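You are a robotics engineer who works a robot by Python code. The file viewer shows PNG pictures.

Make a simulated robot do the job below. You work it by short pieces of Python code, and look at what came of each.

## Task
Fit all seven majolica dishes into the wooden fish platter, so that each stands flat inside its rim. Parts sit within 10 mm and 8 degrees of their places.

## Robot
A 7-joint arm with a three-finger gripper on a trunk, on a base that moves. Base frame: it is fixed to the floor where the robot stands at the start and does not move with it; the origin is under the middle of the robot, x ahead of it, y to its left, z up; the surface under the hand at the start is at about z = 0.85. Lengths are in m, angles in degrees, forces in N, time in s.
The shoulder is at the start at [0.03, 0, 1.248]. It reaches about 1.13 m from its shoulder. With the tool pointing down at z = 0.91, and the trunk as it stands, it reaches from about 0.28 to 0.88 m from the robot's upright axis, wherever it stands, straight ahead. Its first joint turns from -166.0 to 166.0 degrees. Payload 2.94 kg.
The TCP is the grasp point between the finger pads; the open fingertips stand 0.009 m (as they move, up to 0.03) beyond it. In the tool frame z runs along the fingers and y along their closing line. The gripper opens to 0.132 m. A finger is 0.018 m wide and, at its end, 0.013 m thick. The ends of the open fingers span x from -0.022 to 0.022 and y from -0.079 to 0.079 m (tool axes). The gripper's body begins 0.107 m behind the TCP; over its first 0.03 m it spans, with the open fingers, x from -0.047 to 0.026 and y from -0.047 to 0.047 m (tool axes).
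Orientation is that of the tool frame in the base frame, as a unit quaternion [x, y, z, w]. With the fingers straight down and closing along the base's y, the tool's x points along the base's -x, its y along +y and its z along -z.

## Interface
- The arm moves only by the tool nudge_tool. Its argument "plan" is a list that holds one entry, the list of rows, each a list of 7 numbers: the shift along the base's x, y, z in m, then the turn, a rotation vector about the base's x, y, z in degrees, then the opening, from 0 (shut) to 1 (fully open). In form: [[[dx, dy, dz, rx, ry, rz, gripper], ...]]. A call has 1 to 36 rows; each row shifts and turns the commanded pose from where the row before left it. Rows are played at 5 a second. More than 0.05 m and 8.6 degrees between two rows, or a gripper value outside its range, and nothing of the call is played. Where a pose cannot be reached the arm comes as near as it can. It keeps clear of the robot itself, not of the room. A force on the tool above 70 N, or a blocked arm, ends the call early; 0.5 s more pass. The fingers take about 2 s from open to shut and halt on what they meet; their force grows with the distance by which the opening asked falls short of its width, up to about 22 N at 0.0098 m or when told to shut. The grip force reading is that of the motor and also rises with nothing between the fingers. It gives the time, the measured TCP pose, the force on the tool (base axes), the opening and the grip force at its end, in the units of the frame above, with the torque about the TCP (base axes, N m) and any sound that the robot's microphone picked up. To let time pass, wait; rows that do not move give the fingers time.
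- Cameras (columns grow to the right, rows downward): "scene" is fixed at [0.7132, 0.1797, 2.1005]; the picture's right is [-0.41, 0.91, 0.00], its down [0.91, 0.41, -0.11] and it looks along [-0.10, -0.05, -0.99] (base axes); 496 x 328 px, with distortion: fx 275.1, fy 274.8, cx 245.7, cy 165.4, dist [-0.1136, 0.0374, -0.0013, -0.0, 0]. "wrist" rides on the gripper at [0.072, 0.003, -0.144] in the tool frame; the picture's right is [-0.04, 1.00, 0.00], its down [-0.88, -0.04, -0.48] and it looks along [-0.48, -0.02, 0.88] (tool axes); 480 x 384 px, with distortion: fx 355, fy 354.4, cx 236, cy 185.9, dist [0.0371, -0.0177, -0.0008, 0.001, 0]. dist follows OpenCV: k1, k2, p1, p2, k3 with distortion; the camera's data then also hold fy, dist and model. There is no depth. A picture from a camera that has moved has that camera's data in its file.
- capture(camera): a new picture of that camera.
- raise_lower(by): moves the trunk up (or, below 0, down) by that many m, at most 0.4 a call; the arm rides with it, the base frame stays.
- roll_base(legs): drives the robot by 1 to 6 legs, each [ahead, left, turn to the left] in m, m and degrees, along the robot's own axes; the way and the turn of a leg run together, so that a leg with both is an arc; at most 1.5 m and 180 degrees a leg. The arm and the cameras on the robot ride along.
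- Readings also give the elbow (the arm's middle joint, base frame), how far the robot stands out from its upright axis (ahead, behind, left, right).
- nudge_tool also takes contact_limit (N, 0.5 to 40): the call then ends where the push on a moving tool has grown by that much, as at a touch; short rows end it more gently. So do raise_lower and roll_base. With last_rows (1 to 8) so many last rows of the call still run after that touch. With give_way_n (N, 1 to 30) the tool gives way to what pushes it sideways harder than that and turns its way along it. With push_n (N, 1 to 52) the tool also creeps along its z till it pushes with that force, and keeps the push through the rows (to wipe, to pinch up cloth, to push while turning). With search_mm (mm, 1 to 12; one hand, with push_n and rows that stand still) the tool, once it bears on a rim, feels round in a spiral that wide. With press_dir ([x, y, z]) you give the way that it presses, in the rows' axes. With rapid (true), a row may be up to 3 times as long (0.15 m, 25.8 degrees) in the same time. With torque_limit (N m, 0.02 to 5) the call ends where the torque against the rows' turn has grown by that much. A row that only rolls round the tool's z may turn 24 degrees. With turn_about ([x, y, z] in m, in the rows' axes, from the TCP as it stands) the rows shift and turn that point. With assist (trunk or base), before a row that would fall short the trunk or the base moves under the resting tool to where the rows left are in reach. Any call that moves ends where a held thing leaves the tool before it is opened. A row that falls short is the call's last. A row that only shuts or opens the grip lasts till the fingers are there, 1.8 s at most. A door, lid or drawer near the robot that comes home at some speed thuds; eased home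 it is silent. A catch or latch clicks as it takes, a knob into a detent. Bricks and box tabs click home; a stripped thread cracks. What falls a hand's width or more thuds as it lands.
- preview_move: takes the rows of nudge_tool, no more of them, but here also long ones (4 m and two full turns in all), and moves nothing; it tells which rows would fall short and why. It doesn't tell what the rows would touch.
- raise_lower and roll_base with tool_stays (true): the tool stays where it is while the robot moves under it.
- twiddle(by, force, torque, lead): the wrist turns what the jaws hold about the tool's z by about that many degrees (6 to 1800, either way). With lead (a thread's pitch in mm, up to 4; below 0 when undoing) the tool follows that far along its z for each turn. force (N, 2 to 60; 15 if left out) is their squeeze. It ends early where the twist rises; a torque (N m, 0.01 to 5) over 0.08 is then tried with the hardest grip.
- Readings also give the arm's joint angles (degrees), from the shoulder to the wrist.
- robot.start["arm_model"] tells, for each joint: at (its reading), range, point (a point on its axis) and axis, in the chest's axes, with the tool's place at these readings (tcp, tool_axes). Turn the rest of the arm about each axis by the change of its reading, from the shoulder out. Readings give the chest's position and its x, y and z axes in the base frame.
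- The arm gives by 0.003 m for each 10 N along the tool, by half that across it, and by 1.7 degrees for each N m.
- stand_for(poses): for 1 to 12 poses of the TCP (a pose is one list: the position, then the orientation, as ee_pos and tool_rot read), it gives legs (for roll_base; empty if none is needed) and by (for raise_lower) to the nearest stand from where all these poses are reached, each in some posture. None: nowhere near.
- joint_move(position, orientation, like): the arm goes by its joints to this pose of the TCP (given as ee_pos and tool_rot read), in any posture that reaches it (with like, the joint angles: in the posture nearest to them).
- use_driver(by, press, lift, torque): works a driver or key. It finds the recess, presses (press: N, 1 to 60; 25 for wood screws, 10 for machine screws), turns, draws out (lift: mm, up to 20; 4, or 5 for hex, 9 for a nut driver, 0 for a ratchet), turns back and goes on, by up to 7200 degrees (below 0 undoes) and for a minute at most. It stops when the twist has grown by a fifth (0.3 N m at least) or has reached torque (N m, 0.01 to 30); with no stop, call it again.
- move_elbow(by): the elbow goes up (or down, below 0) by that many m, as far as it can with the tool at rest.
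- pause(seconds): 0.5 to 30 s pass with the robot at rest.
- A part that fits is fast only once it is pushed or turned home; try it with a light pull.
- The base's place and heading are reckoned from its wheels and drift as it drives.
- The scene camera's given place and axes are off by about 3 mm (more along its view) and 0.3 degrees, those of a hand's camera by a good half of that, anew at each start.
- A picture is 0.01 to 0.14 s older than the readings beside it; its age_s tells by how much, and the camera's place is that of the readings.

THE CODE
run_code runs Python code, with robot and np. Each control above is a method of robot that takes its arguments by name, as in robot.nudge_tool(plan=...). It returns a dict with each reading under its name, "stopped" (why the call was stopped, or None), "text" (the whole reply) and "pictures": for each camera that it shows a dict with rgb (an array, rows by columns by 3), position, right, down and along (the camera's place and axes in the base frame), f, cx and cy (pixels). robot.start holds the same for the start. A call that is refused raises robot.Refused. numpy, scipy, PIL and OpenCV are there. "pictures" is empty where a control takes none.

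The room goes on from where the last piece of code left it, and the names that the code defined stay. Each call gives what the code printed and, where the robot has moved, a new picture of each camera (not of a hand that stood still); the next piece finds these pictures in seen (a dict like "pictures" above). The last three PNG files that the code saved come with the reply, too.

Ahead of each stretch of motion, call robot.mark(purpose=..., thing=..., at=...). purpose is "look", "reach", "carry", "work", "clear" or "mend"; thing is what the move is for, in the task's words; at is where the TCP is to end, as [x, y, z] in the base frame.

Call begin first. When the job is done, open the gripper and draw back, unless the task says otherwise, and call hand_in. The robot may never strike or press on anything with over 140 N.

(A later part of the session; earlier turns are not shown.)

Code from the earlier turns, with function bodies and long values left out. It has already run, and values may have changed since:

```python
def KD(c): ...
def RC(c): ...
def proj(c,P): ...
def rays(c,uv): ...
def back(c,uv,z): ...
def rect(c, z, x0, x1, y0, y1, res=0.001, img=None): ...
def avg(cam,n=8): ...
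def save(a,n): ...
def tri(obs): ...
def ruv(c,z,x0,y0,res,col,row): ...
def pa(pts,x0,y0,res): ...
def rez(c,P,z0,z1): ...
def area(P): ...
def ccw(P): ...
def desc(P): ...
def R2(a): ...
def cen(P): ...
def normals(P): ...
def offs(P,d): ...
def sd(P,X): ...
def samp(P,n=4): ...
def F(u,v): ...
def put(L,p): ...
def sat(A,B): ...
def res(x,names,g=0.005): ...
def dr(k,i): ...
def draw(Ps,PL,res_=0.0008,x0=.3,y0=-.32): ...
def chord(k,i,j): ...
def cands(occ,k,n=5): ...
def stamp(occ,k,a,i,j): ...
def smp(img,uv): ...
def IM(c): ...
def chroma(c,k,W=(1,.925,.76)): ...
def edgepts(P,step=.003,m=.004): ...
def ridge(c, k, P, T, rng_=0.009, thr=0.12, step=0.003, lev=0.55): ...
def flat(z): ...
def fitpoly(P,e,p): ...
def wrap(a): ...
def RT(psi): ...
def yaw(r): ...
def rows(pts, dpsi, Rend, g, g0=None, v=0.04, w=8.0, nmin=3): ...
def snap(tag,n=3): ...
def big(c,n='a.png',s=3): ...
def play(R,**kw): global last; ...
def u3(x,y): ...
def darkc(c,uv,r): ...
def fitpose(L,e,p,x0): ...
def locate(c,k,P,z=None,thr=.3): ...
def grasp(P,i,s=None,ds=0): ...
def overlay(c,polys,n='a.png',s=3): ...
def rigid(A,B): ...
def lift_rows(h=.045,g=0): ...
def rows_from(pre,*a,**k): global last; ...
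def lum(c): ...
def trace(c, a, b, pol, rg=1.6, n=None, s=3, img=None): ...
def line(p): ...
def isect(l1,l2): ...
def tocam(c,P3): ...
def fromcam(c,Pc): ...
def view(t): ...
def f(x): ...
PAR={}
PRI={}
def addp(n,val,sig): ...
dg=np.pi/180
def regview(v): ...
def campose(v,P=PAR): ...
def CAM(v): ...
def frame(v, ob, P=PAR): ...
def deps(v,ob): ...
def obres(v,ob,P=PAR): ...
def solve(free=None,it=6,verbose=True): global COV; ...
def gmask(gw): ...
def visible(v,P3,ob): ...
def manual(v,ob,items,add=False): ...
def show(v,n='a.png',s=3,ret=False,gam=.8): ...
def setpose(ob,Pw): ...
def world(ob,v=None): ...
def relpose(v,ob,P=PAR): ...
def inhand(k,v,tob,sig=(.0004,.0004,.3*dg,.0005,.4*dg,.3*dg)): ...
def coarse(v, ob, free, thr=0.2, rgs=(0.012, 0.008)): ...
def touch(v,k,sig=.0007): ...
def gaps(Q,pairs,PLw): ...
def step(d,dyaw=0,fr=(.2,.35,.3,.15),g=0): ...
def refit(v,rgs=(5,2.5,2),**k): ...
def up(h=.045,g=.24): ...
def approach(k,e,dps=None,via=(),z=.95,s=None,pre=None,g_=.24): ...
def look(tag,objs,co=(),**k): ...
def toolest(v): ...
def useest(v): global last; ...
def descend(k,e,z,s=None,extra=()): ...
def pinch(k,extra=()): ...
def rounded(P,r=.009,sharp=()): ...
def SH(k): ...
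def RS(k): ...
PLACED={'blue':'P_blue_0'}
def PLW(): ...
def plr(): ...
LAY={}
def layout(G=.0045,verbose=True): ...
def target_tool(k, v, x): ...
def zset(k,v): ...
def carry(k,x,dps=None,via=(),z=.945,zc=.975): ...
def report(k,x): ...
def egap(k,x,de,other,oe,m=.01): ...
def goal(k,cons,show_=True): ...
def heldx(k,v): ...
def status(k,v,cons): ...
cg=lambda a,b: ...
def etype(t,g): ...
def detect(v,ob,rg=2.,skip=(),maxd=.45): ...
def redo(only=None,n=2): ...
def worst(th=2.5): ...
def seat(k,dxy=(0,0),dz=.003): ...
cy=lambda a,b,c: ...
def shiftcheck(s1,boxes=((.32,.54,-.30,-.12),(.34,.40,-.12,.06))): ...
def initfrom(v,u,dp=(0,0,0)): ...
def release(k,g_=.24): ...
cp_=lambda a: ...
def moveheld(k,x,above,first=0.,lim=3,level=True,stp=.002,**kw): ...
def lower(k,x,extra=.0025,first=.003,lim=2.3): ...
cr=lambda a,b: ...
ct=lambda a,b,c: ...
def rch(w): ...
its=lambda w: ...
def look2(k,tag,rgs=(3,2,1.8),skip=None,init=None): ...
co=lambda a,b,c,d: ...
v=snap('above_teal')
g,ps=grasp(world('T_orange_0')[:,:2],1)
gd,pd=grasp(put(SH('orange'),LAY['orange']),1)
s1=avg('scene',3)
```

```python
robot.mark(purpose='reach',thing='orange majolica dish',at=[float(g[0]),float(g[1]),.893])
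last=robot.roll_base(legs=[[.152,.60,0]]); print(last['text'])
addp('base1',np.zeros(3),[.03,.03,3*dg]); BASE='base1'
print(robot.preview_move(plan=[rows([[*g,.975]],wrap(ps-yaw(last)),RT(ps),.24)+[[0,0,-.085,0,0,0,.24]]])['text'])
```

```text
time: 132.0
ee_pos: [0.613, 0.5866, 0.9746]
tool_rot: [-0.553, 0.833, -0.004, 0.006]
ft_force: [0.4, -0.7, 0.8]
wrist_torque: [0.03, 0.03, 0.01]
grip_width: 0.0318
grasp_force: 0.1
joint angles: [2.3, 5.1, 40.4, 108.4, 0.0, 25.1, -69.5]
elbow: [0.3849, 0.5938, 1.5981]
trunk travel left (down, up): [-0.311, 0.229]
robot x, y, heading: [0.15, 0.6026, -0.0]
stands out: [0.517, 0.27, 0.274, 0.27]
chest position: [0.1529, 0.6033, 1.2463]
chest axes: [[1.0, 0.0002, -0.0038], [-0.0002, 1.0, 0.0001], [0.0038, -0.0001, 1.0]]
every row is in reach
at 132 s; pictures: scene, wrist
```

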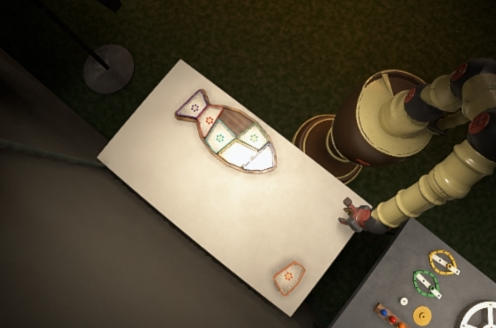

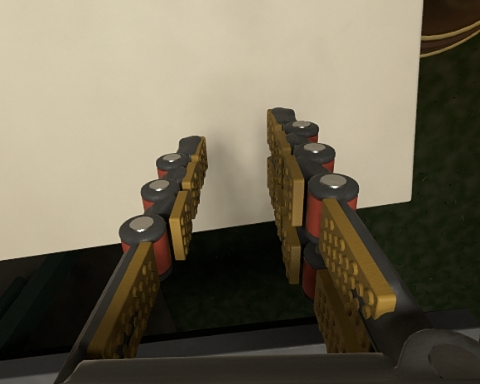

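```python
v=snap('rolled'); regview(v); zt=PAR['g'][0]-PAR['g'][2]
def tl(w,a,b,pol=0): return line(back(CAM(w),trace(w,a,b,pol,rg=3,img=IM(w).mean(-1)),zt)[:,:2])
l1=tl(v,(1271,20),(1238,580)); l2=tl(v,(1085,620),(1220,604)); c1=isect(l1,l2)
m1=tl(view('pre_teal'),(1010,437),(1430,118)); m2=tl(view('pre_teal'),(10,563),(330,793)); c0=isect(m1,m2)
a1=np.degrees(np.arctan2(*l1[1][::-1]))%180; e0=tl(view('above_teal'),(1288,20),(1238,850)); d_=c0-e0[0]; a0=np.degrees(np.arctan2(d_[1],d_[0]))
print(c0,c1,a0,a1,np.degrees(np.arctan2(*e0[1][::-1]))%180)
th=np.radians(a0-a1); o=np.array([.1,.4]); PAR['base1'][:]=np.r_[c0-o-R2(th)@(c1-o),th]; PRI['base1']=(PAR['base1'].copy(),np.array([.005,.005,.5*dg])); print(PAR['base1'])
assert np.abs(PAR['base1']).max()<.04
useest(v); play(rows([[*g,.975]],wrap(ps-yaw(last)),RT(ps),.24))
v=snap('pre_orange'); regview(v); v['objs']=['T_orange_0']; coarse(v,'T_orange_0',['T_orange_0'],rgs=(.018,.012,.008)); coarse(v,'T_orange_0',['T_orange_0','S_orange']); refit(v,rgs=(2,1.8)); refit(v,rgs=(1.8,)); show(v)
P=world('T_orange_0')[:,:2]; print(*desc(P),grasp(P,1),PAR['T_orange_0']-PRI['T_orange_0'][0]); goal('orange',co(2,3,3,3))
```

```text
[0.5173927  0.72746879] [0.51417365 0.73084852] 75.57651716931105 75.56408148236075 75.53323585704308
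[ 0.00329087 -0.00346961  0.00021704]
14 rows; None {'time': 135.8, 'ee_pos': [0.9823, 0.5397, 0.9742], 'tool_rot': [0.191, 0.982, 0.002, -0.002], 'ft_force': [0.2, 0.7, -0.2], 'wrist_torque': [-0.01, -0.01, 0.03], 'grip_width': 0.0318, 'grasp_force': 0.0, 'joint angles': [4.7, 57.4, 14.1, 45.5, 0.4, 62.8, 17.1]} yaw -22.01
["joints allow a turn about the tool's z of: [150.0, -190.0]"]
fit n 1509 rms 0.88 med 0.35 g [881.6   9.9  34.1   5.   -0.1  11.1  13.1   1.6] he [-0.1 -1.3 -0.6] [0.18 0.06 0.12]
pre_orange corr [0.  0.  0.2] [0.01 0.01 0.01] {'T_orange_0': (16, 1.0)}
fit n 1509 rms 0.88 med 0.35 g [881.6   9.9  34.1   5.   -0.1  11.1  13.1   1.6] he [-0.1 -1.3 -0.6] [0.18 0.06 0.12]
pre_orange corr [0.  0.  0.2] [0.01 0.01 0.01] {'T_orange_0': (16, 1.0)}
len [ 96.8  82.4  68.6  53.1 118.4] dir [  54.1  158.1  175.8 -103.5  -31.9] ang at vertex [ 94.   76.  162.2  99.3 108.4] area 10546 (array([0.98088639, 0.52693495]), np.float64(-21.942716503490146)) [-0.00440741 -0.00640825 -0.00210894]
goal [ 0.4169 -0.0032  1.7361] [[1.9, 1.6], [1.5, 1.3], [0.6, 2.0], [2.4, 3.3], [1.1, 1.0]] {'rim': 1.3, 'green': 1.0, 'yellow': 18.4, 'red': 0.8, 'teal': 2.4}
at 136 s; pictures: scene, wrist, a.png
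```

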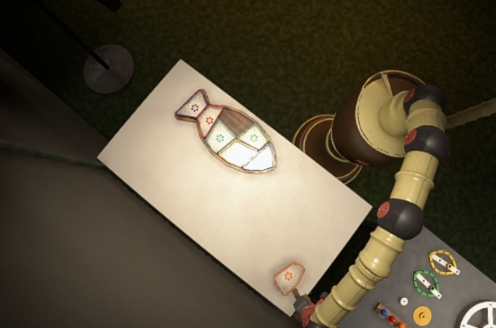

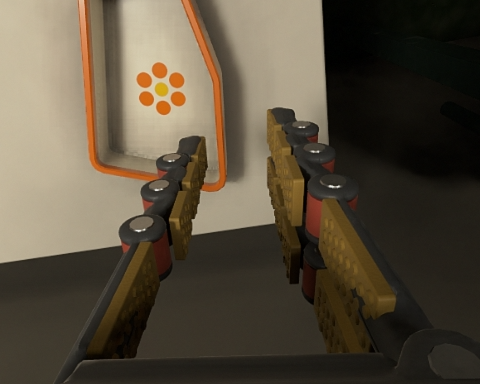

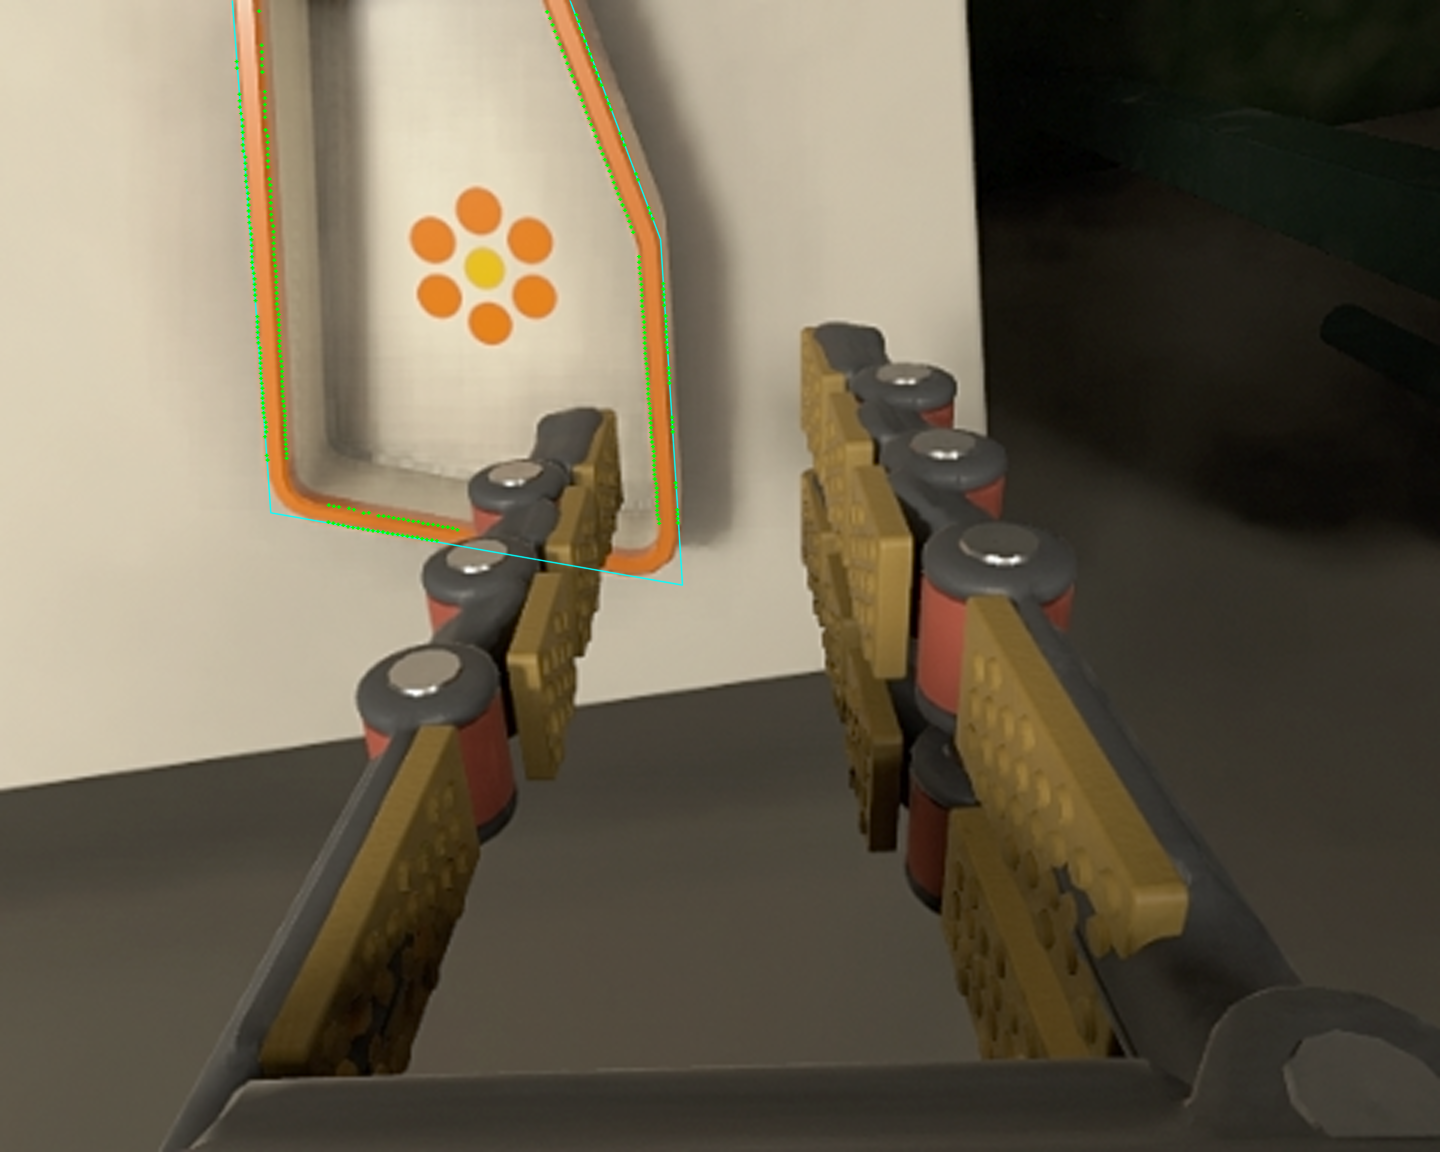

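```python
if descend('orange',1,.893,s=.059): pinch('orange')
print(*desc(SH('orange'))); goal('orange',co(2,3,3,3)); show(view('at_orange'),'b.png')
```

```text
9 rows; None {'time': 139.7, 'ee_pos': [0.9781, 0.5282, 0.8938], 'tool_rot': [0.19, 0.982, -0.001, -0.001], 'ft_force': [0.0, -0.9, -0.6], 'wrist_torque': [-0.01, -0.01, 0.02], 'grip_width': 0.0318, 'grasp_force': 0.1, 'joint angles': [5.3, 62.5, 15.9, 44.1, -0.1, 57.2, 16.7]} yaw -21.9
["joints allow a turn about the tool's z of: [150.0, -190.0]"]
orange n 124 rms 0.4 shift [ 1.  -1.6] -0.12 edge res [(21, 0.2), (32, 0.2), (23, 0.5), (48, 0.4)]
fit n 1525 rms 0.88 med 0.35 g [881.7   9.9  34.1   5.   -0.1  11.1  13.1   1.6] he [-0.1 -1.3 -0.6] [0.18 0.06 0.12]
at_orange corr [-0.2  0.3 -0.7] [-0.06 -0.03 -0.04] {'T_orange_0': (16, 1.5)}
offset along/across [ 1.  -0.4] yaw -0.15 z 0.8935
1 rows; None {'time': 140.6, 'ee_pos': [0.978, 0.5282, 0.8938], 'tool_rot': [0.19, 0.982, -0.001, -0.001], 'ft_force': [0.2, -0.1, 0.5], 'wrist_torque': [0.04, 0.13, 0.01], 'grip_width': 0.0048, 'grasp_force': 21.0, 'joint angles': [5.3, 62.6, 15.8, 44.0, -0.2, 57.3, 16.8]} yaw -21.9
['mean force: [-0.18, -0.13, 0.22]', "joints allow a turn about the tool's z of: [150.0, -190.0]"]
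fit n 1539 rms 0.88 med 0.34 g [881.7   9.9  34.1   5.   -0.1  11.1  13.1   1.6] he [-0.  -1.3 -0.6] [0.18 0.06 0.12]
grip_orange corr [-0.  -0.  -0.2] [-0.02 -0.01 -0.  ] {'T_orange_1': (14, 1.4)}
moved by grip [0.00042113 0.00008533 0.00108011]
len [ 97.1  82.8  68.5  53.5 118.5] dir [  54.2  158.   176.  -103.5  -31.8] ang at vertex [ 94.   76.2 162.   99.5 108.3] area 10612
goal [ 0.4169 -0.0032  1.7366] [[1.8, 1.4], [1.3, 1.2], [0.5, 2.0], [2.1, 3.1], [0.9, 0.9]] {'rim': 1.2, 'green': 0.9, 'yellow': 18.1, 'red': 0.8, 'teal': 2.1}
at 141 s; pictures: scene, wrist, a.png, b.png
```

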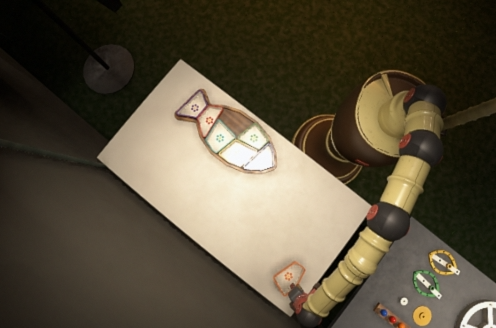

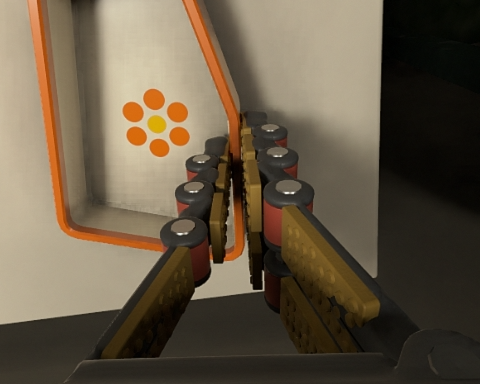

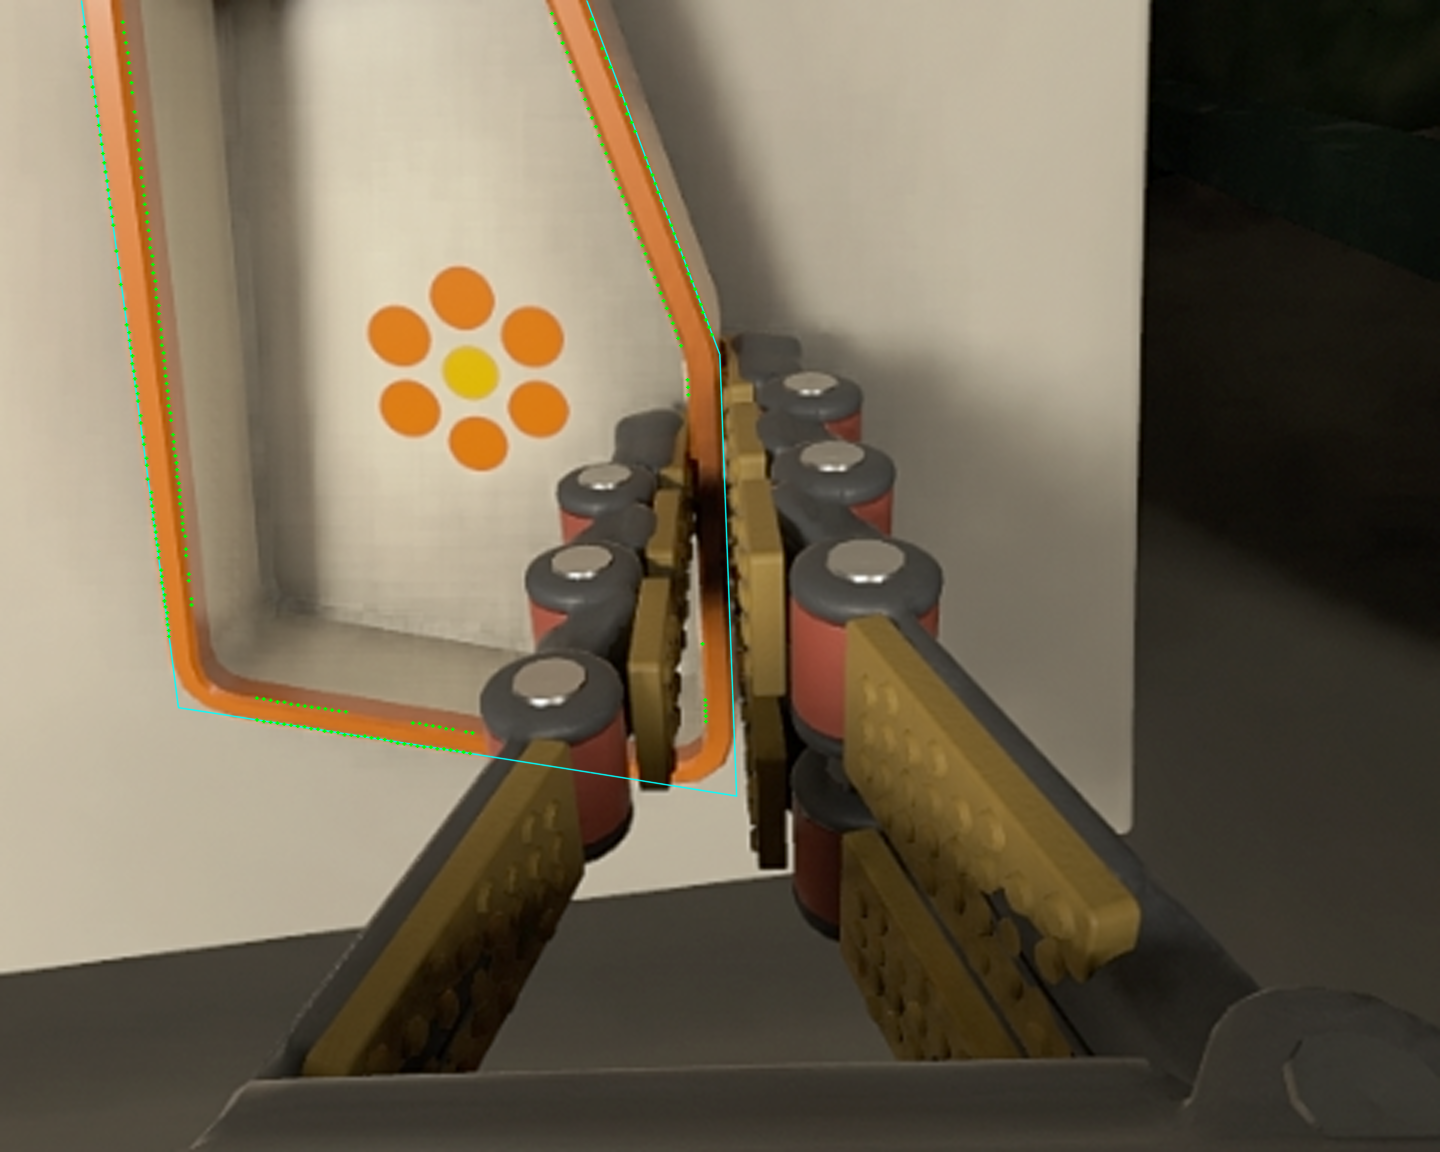

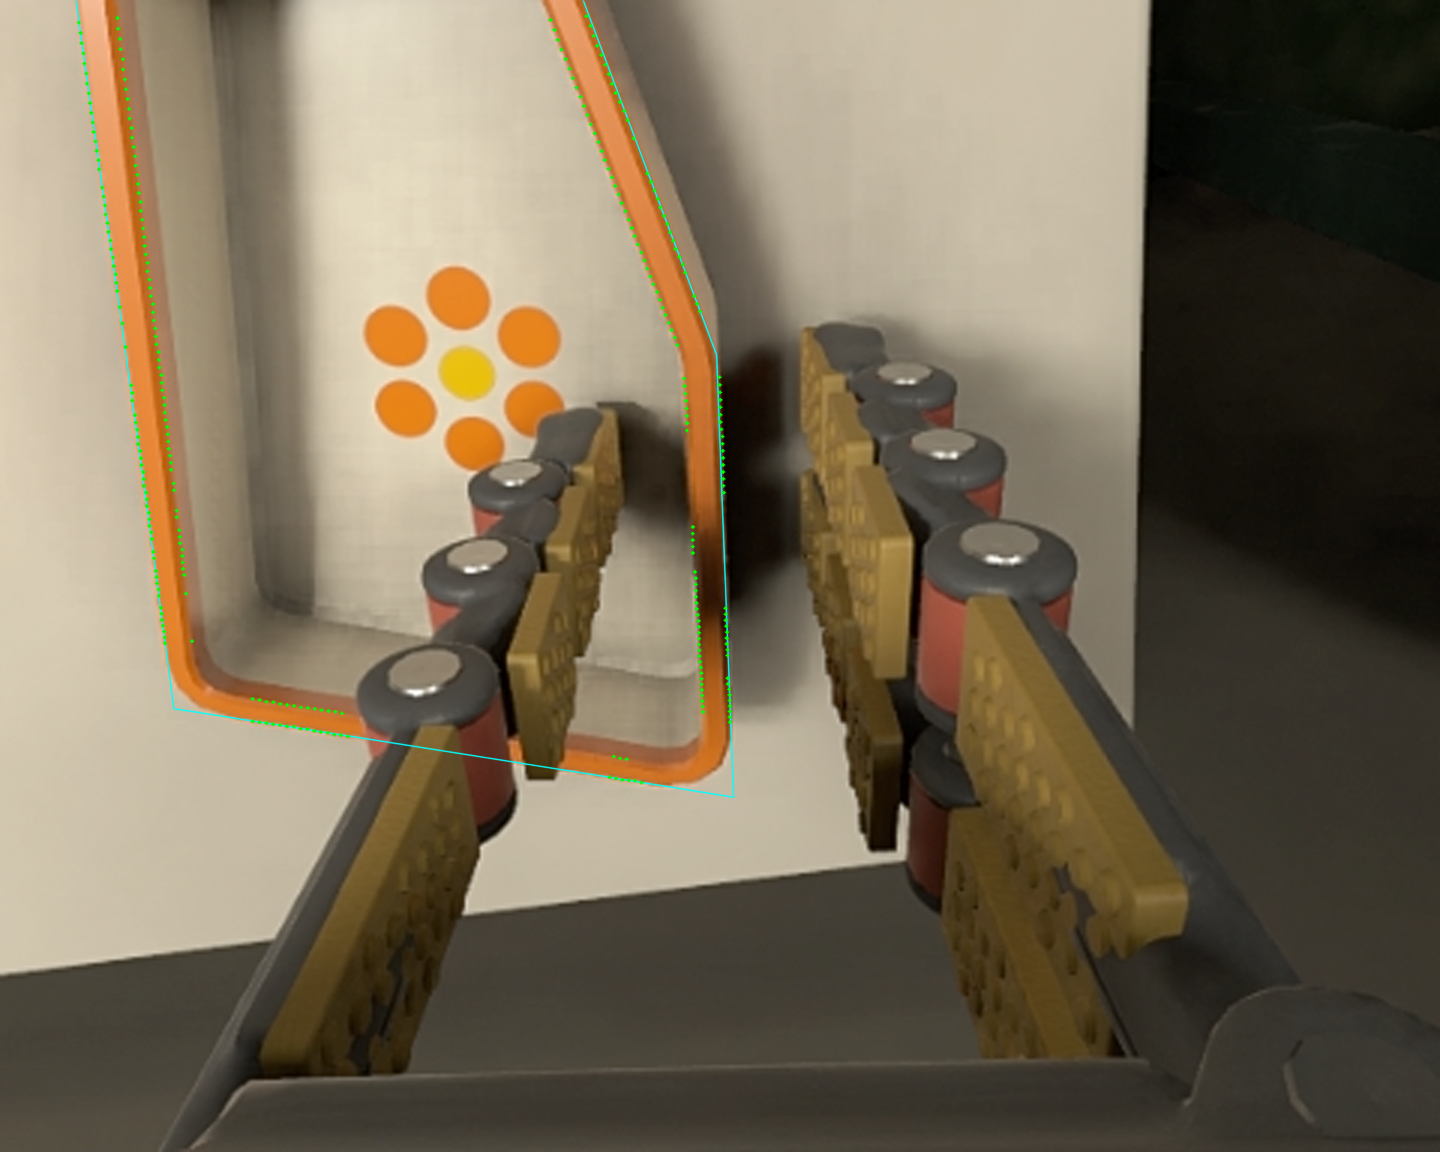

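```python
co2=lambda c,b,d:[(3,'red',1,b,.5),(4,'teal',0,c),(0,'green',0,d)]
xg=goal('orange',co2(12,3,3))
carry('orange',xg,z=.95,zc=.975)
v=snap('pre_place_orange'); regview(v); v['objs']=['H_orange']+list(PLACED.values())+['PL']; v['skip']={'P_yellow_0':['ob']}
show(v,'b.png'); refit(v,rgs=(4,2.5,1.8)); show(v); status('orange',v,co(0,0,0,0)); print(PAR['base1'])
```

```text
goal [ 0.4076 -0.0009  1.7302] [[1.9, 3.1], [11.9, 12.2], [3.2, 2.6]] {'rim': -8.3, 'green': 2.6, 'yellow': 26.5, 'red': 2.5, 'teal': 11.9}
27 rows; None {'time': 147.2, 'ee_pos': [0.3671, 0.0224, 0.95], 'tool_rot': [-0.623, 0.782, 0.004, -0.002], 'ft_force': [-0.2, 0.2, -2.2], 'wrist_torque': [0.07, 0.06, -0.01], 'grip_width': 0.0048, 'grasp_force': 20.9, 'joint angles': [71.9, 27.6, 32.7, 81.4, -0.5, 38.4, -148.4]} yaw 77.09
["joints allow a turn about the tool's z of: [320.0, -20.0]"]
fit n 1593 rms 0.87 med 0.34 g [881.7   9.9  34.1   5.   -0.1  11.1  13.1   1.6] he [-0.1 -1.3 -0.6] [0.18 0.06 0.12]
pre_place_orange corr [ 0.  -0.  -0.1] [-0.05 -0.05 -0.03] {'H_orange': (12, 0.6), 'P_blue_0': (12, 3.1), 'P_green_0': (8, 0.6), 'P_yellow_0': (8, 1.1), 'P_teal_0': (4, 0.2), 'PL': (4, 0.3)}
now [ 0.4104 -0.0036  1.7251] [[-3.7, -4.9], [-5.2, -5.9], [-0.4, 0.7], [8.5, 8.4], [4.5, 3.6]] {'rim': -6.0, 'green': 3.6, 'yellow': 24.3, 'red': 0.0, 'teal': 8.4} above seat [44.4 46.1 45.9 45.4 44.5] tilt in hand [0.51 0.08]
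[ 0.00467585 -0.00398887  0.00195022]
at 147 s; pictures: scene, wrist, b.png, a.png
```

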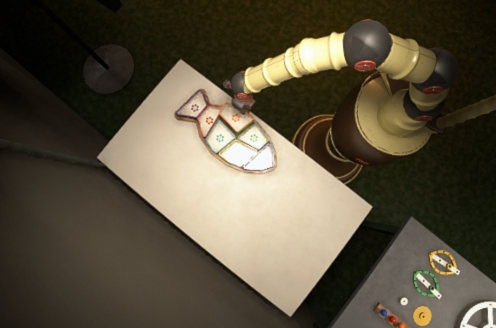

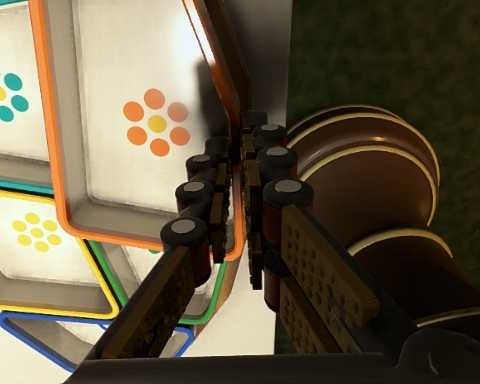

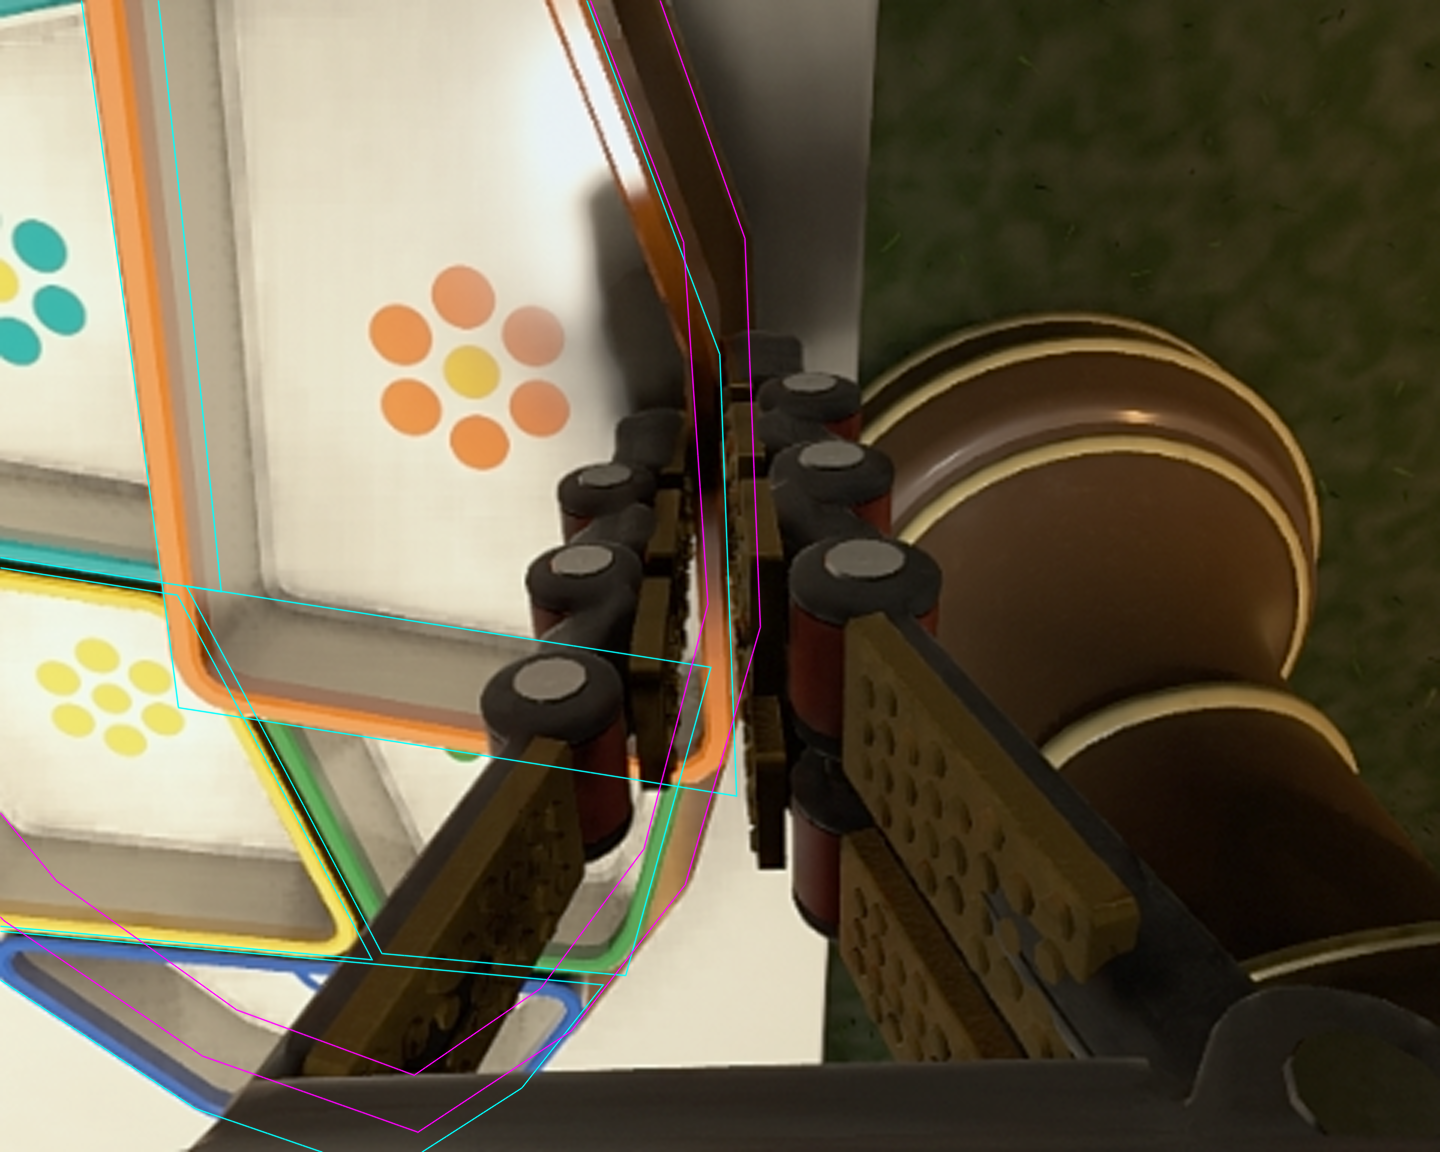

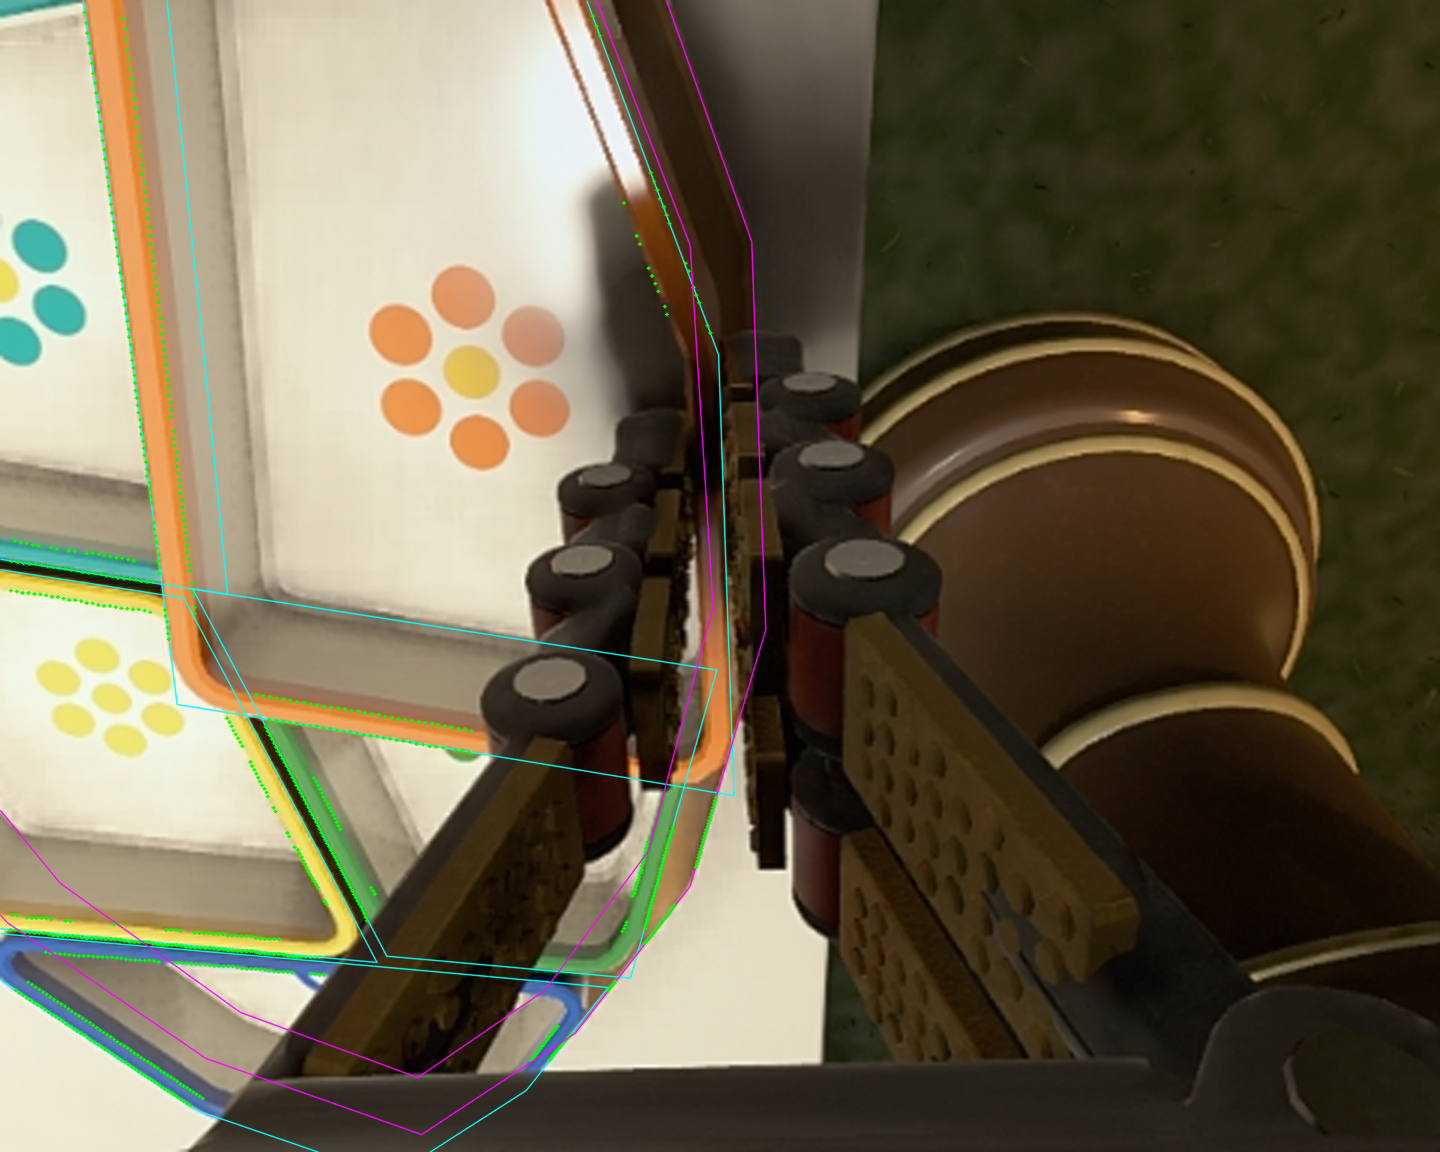

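```python
moveheld('orange',goal('orange',co2(10,2.8,2.0)),.015,first=.005)
v=look2('orange','mid_orange'); status('orange',v,co(0,0,0,0)); goal('orange',co(1.8,1.5,1.8,1.1))
```

```text
goal [ 0.4098 -0.001   1.73  ] [[2.1, 3.3], [9.8, 10.2], [2.3, 1.7]] {'rim': -6.1, 'green': 1.7, 'yellow': 24.4, 'red': 2.6, 'teal': 9.9}
move [ -0.9   2.5 -30.9] [-0.33 -0.91  0.28]
8 rows; None {'time': 149.2, 'ee_pos': [0.3667, 0.0251, 0.9194], 'tool_rot': [-0.626, 0.78, -0.004, 0.003], 'ft_force': [0.3, 0.0, -2.3], 'wrist_torque': [0.03, 0.09, 0.05], 'grip_width': 0.0048, 'grasp_force': 20.4, 'joint angles': [72.3, 29.4, 34.2, 81.1, 1.0, 34.5, -150.6]} yaw 77.5
["joints allow a turn about the tool's z of: [320.0, -20.0]"]
fit n 1641 rms 0.87 med 0.34 g [881.7   9.9  34.1   5.   -0.   11.1  13.1   1.6] he [-0.1 -1.3 -0.7] [0.18 0.06 0.12]
mid_orange corr [-0.6  0.   0.3] [-0.01 -0.08 -0.05] {'H_orange': (10, 0.7), 'P_blue_0': (8, 3.3), 'P_green_0': (10, 0.4), 'P_yellow_0': (8, 1.2), 'P_teal_0': (8, 0.9), 'PL': (4, 0.2)}
now [ 0.4095 -0.0006  1.7317] [[-5.6, -6.4], [-5.8, -6.2], [2.4, 3.7], [10.2, 10.6], [2.0, 1.5]] {'rim': -6.5, 'green': 1.5, 'yellow': 24.6, 'red': 2.9, 'teal': 10.2} above seat [15.3 15.2 15.2 15.3 15.3] tilt in hand [0.57 0.09]
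goal [ 0.4174 -0.0034  1.7355] [[2.4, 1.9], [1.8, 1.6], [0.5, 1.9], [1.7, 2.5], [0.9, 0.7]] {'rim': 1.6, 'green': 0.7, 'yellow': 17.7, 'red': 0.7, 'teal': 1.8}
at 149 s; pictures: scene, wrist, a.png
```

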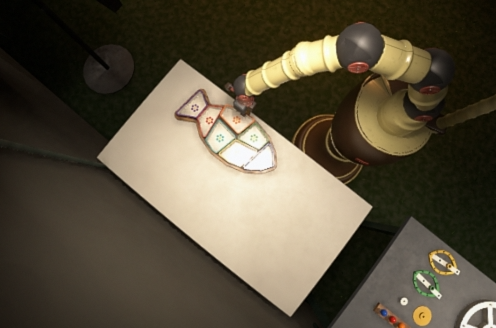

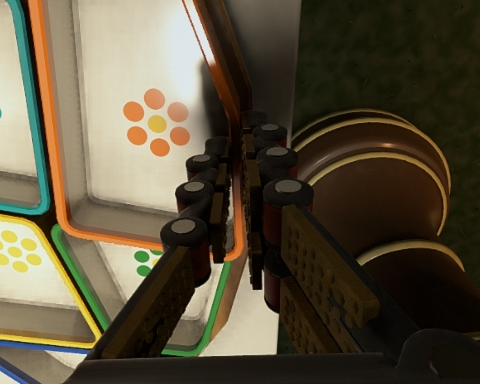

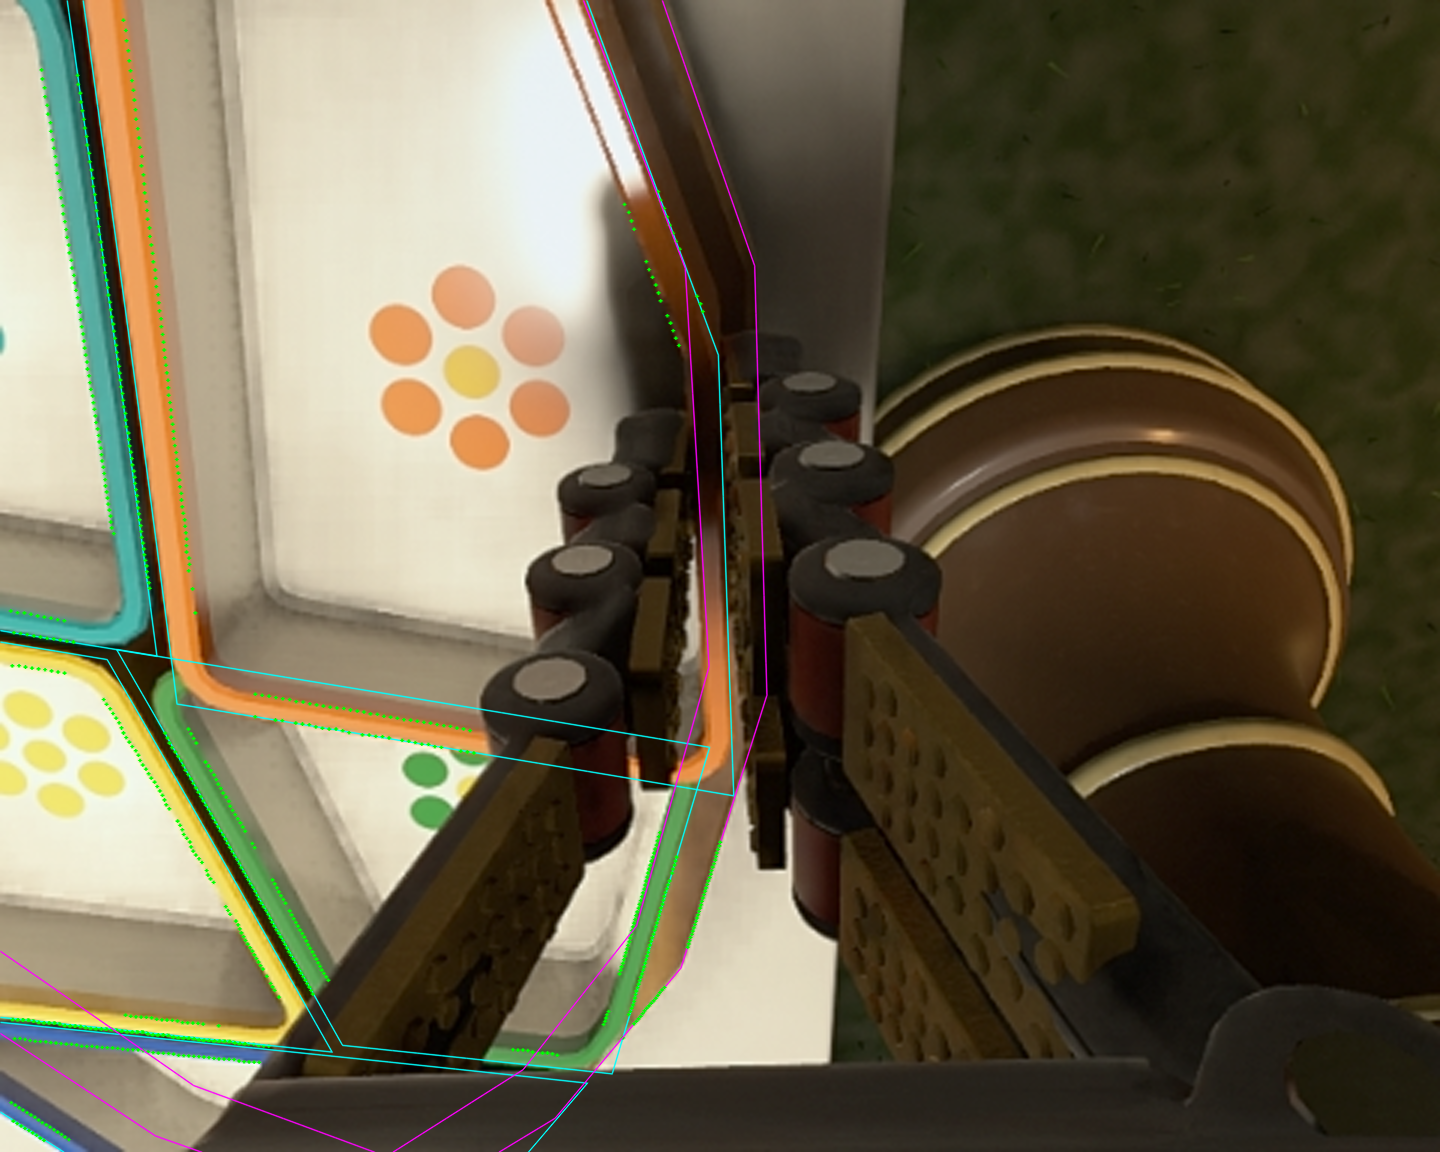

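```python
xg=goal('orange',co(1.8,1.5,1.8,1.1)); x0=heldx('orange',v)
moveheld('orange',xg,.0133,level=False)
v=look2('orange','in_orange',init=np.r_[xg[:2]-x0[:2],-.002],rgs=(3.5,2,1.8)); status('orange',v,co(0,0,0,0))
```

```text
goal [ 0.4174 -0.0034  1.7355] [[2.4, 1.9], [1.8, 1.6], [0.5, 1.9], [1.7, 2.5], [0.9, 0.7]] {'rim': 1.6, 'green': 0.7, 'yellow': 17.7, 'red': 0.7, 'teal': 1.8}
move [ 7.8 -2.9 -2. ] [0.   0.   0.22]
5 rows; None {'time': 150.6, 'ee_pos': [0.373, 0.0222, 0.9181], 'tool_rot': [-0.626, 0.78, -0.004, 0.003], 'ft_force': [0.8, -0.5, -1.6], 'wrist_torque': [0.05, 0.06, 0.0], 'grip_width': 0.0048, 'grasp_force': 20.5, 'joint angles': [71.7, 30.2, 34.0, 80.4, 1.0, 34.8, -150.0]} yaw 77.5
["joints allow a turn about the tool's z of: [320.0, -20.0]"]
fit n 1689 rms 0.87 med 0.34 g [881.8  10.   34.1   5.   -0.   11.1  13.1   1.6] he [-0.1 -1.2 -0.7] [0.17 0.05 0.12]
in_orange corr [-0.2  0.2 -0.8] [-0.1  -0.1  -0.02] {'H_orange': (10, 0.8), 'P_blue_0': (8, 3.2), 'P_green_0': (10, 0.5), 'P_yellow_0': (8, 1.0), 'P_teal_0': (4, 0.5), 'PL': (8, 0.5)}
now [ 0.4171 -0.0031  1.7325] [[2.2, 1.5], [1.5, 1.1], [0.8, 2.1], [2.3, 2.7], [0.9, 0.5]] {'rim': 1.1, 'green': 0.5, 'yellow': 17.9, 'red': 1.0, 'teal': 2.3} above seat [12.8 12.6 12.9 13.1 13.1] tilt in hand [0.57 0.09]
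at 151 s; pictures: scene, wrist, a.png
```

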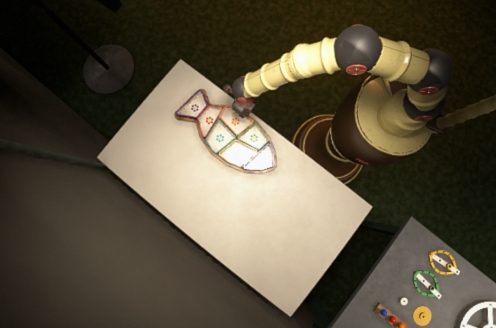

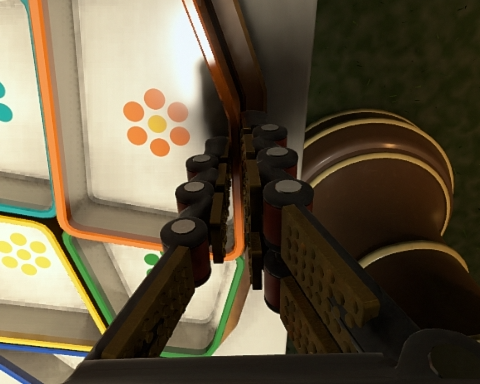

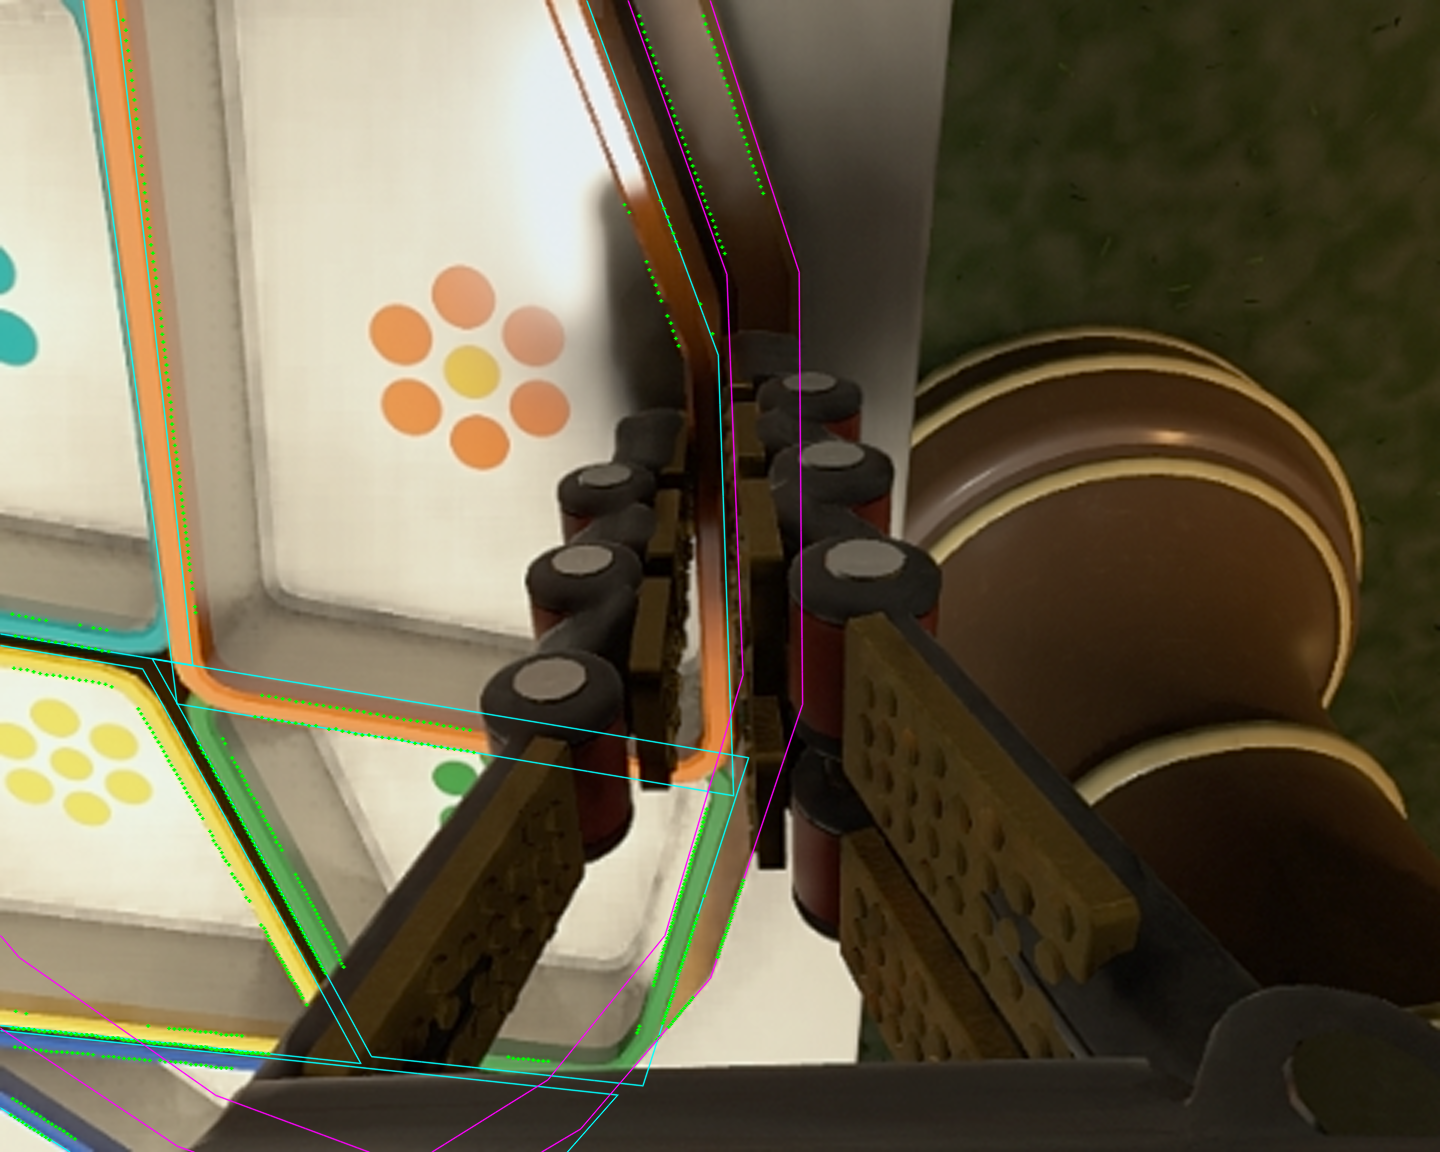

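```python
lower('orange',heldx('orange',v)+[.0002,-.0002,0])
v=look2('orange','set_orange',skip={'P_yellow_0':['ob'],'H_orange':[(0,'ot'),(4,'ot')],'P_green_0':['ob'],'P_teal_0':['ob']}); status('orange',v,co(0,0,0,0))
```

```text
move [ 0.2 -0.2] 0.0 0.0129
11 rows; stopped in row 11: the force on the tool changed by as much as was asked; the commanded pose now lies on the row's line, as far along as the tool got {'time': 153.4, 'ee_pos': [0.3727, 0.0219, 0.9031], 'tool_rot': [-0.627, 0.779, -0.007, 0.004], 'ft_force': [0.2, 0.2, -0.9], 'wrist_torque': [-0.03, 0.09, -0.01], 'grip_width': 0.0048, 'grasp_force': 20.8, 'joint angles': [71.7, 31.5, 34.3, 79.6, 1.2, 33.8, -150.2]} yaw 77.66
["joints allow a turn about the tool's z of: [320.0, -20.0]", "stopped in row 11: the force on the tool changed by as much as was asked; the commanded pose now lies on the row's line, as far along as the tool got"]
fit n 1727 rms 0.88 med 0.34 g [881.7  10.   34.1   5.   -0.   11.1  13.1   1.6] he [-0.1 -1.2 -0.6] [0.17 0.05 0.12]
set_orange corr [ 0.4 -0.2 -0. ] [-0.11 -0.04 -0.12] {'H_orange': (6, 0.4), 'P_blue_0': (4, 3.3), 'P_green_0': (10, 4.2), 'P_yellow_0': (6, 0.9), 'P_teal_0': (6, 0.7), 'PL': (6, 0.6)}
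now [ 0.4182 -0.0039  1.731 ] [[3.5, 2.8], [2.5, 2.1], [0.1, 1.3], [1.1, 1.3], [1.2, 0.7]] {'rim': 2.0, 'green': 0.7, 'yellow': 17.0, 'red': 0.3, 'teal': 1.1} above seat [-0.3 -0.9 -0.6 -0.3 -0.1] tilt in hand [0.58 0.09]
at 153 s; pictures: scene, wrist, a.png
```

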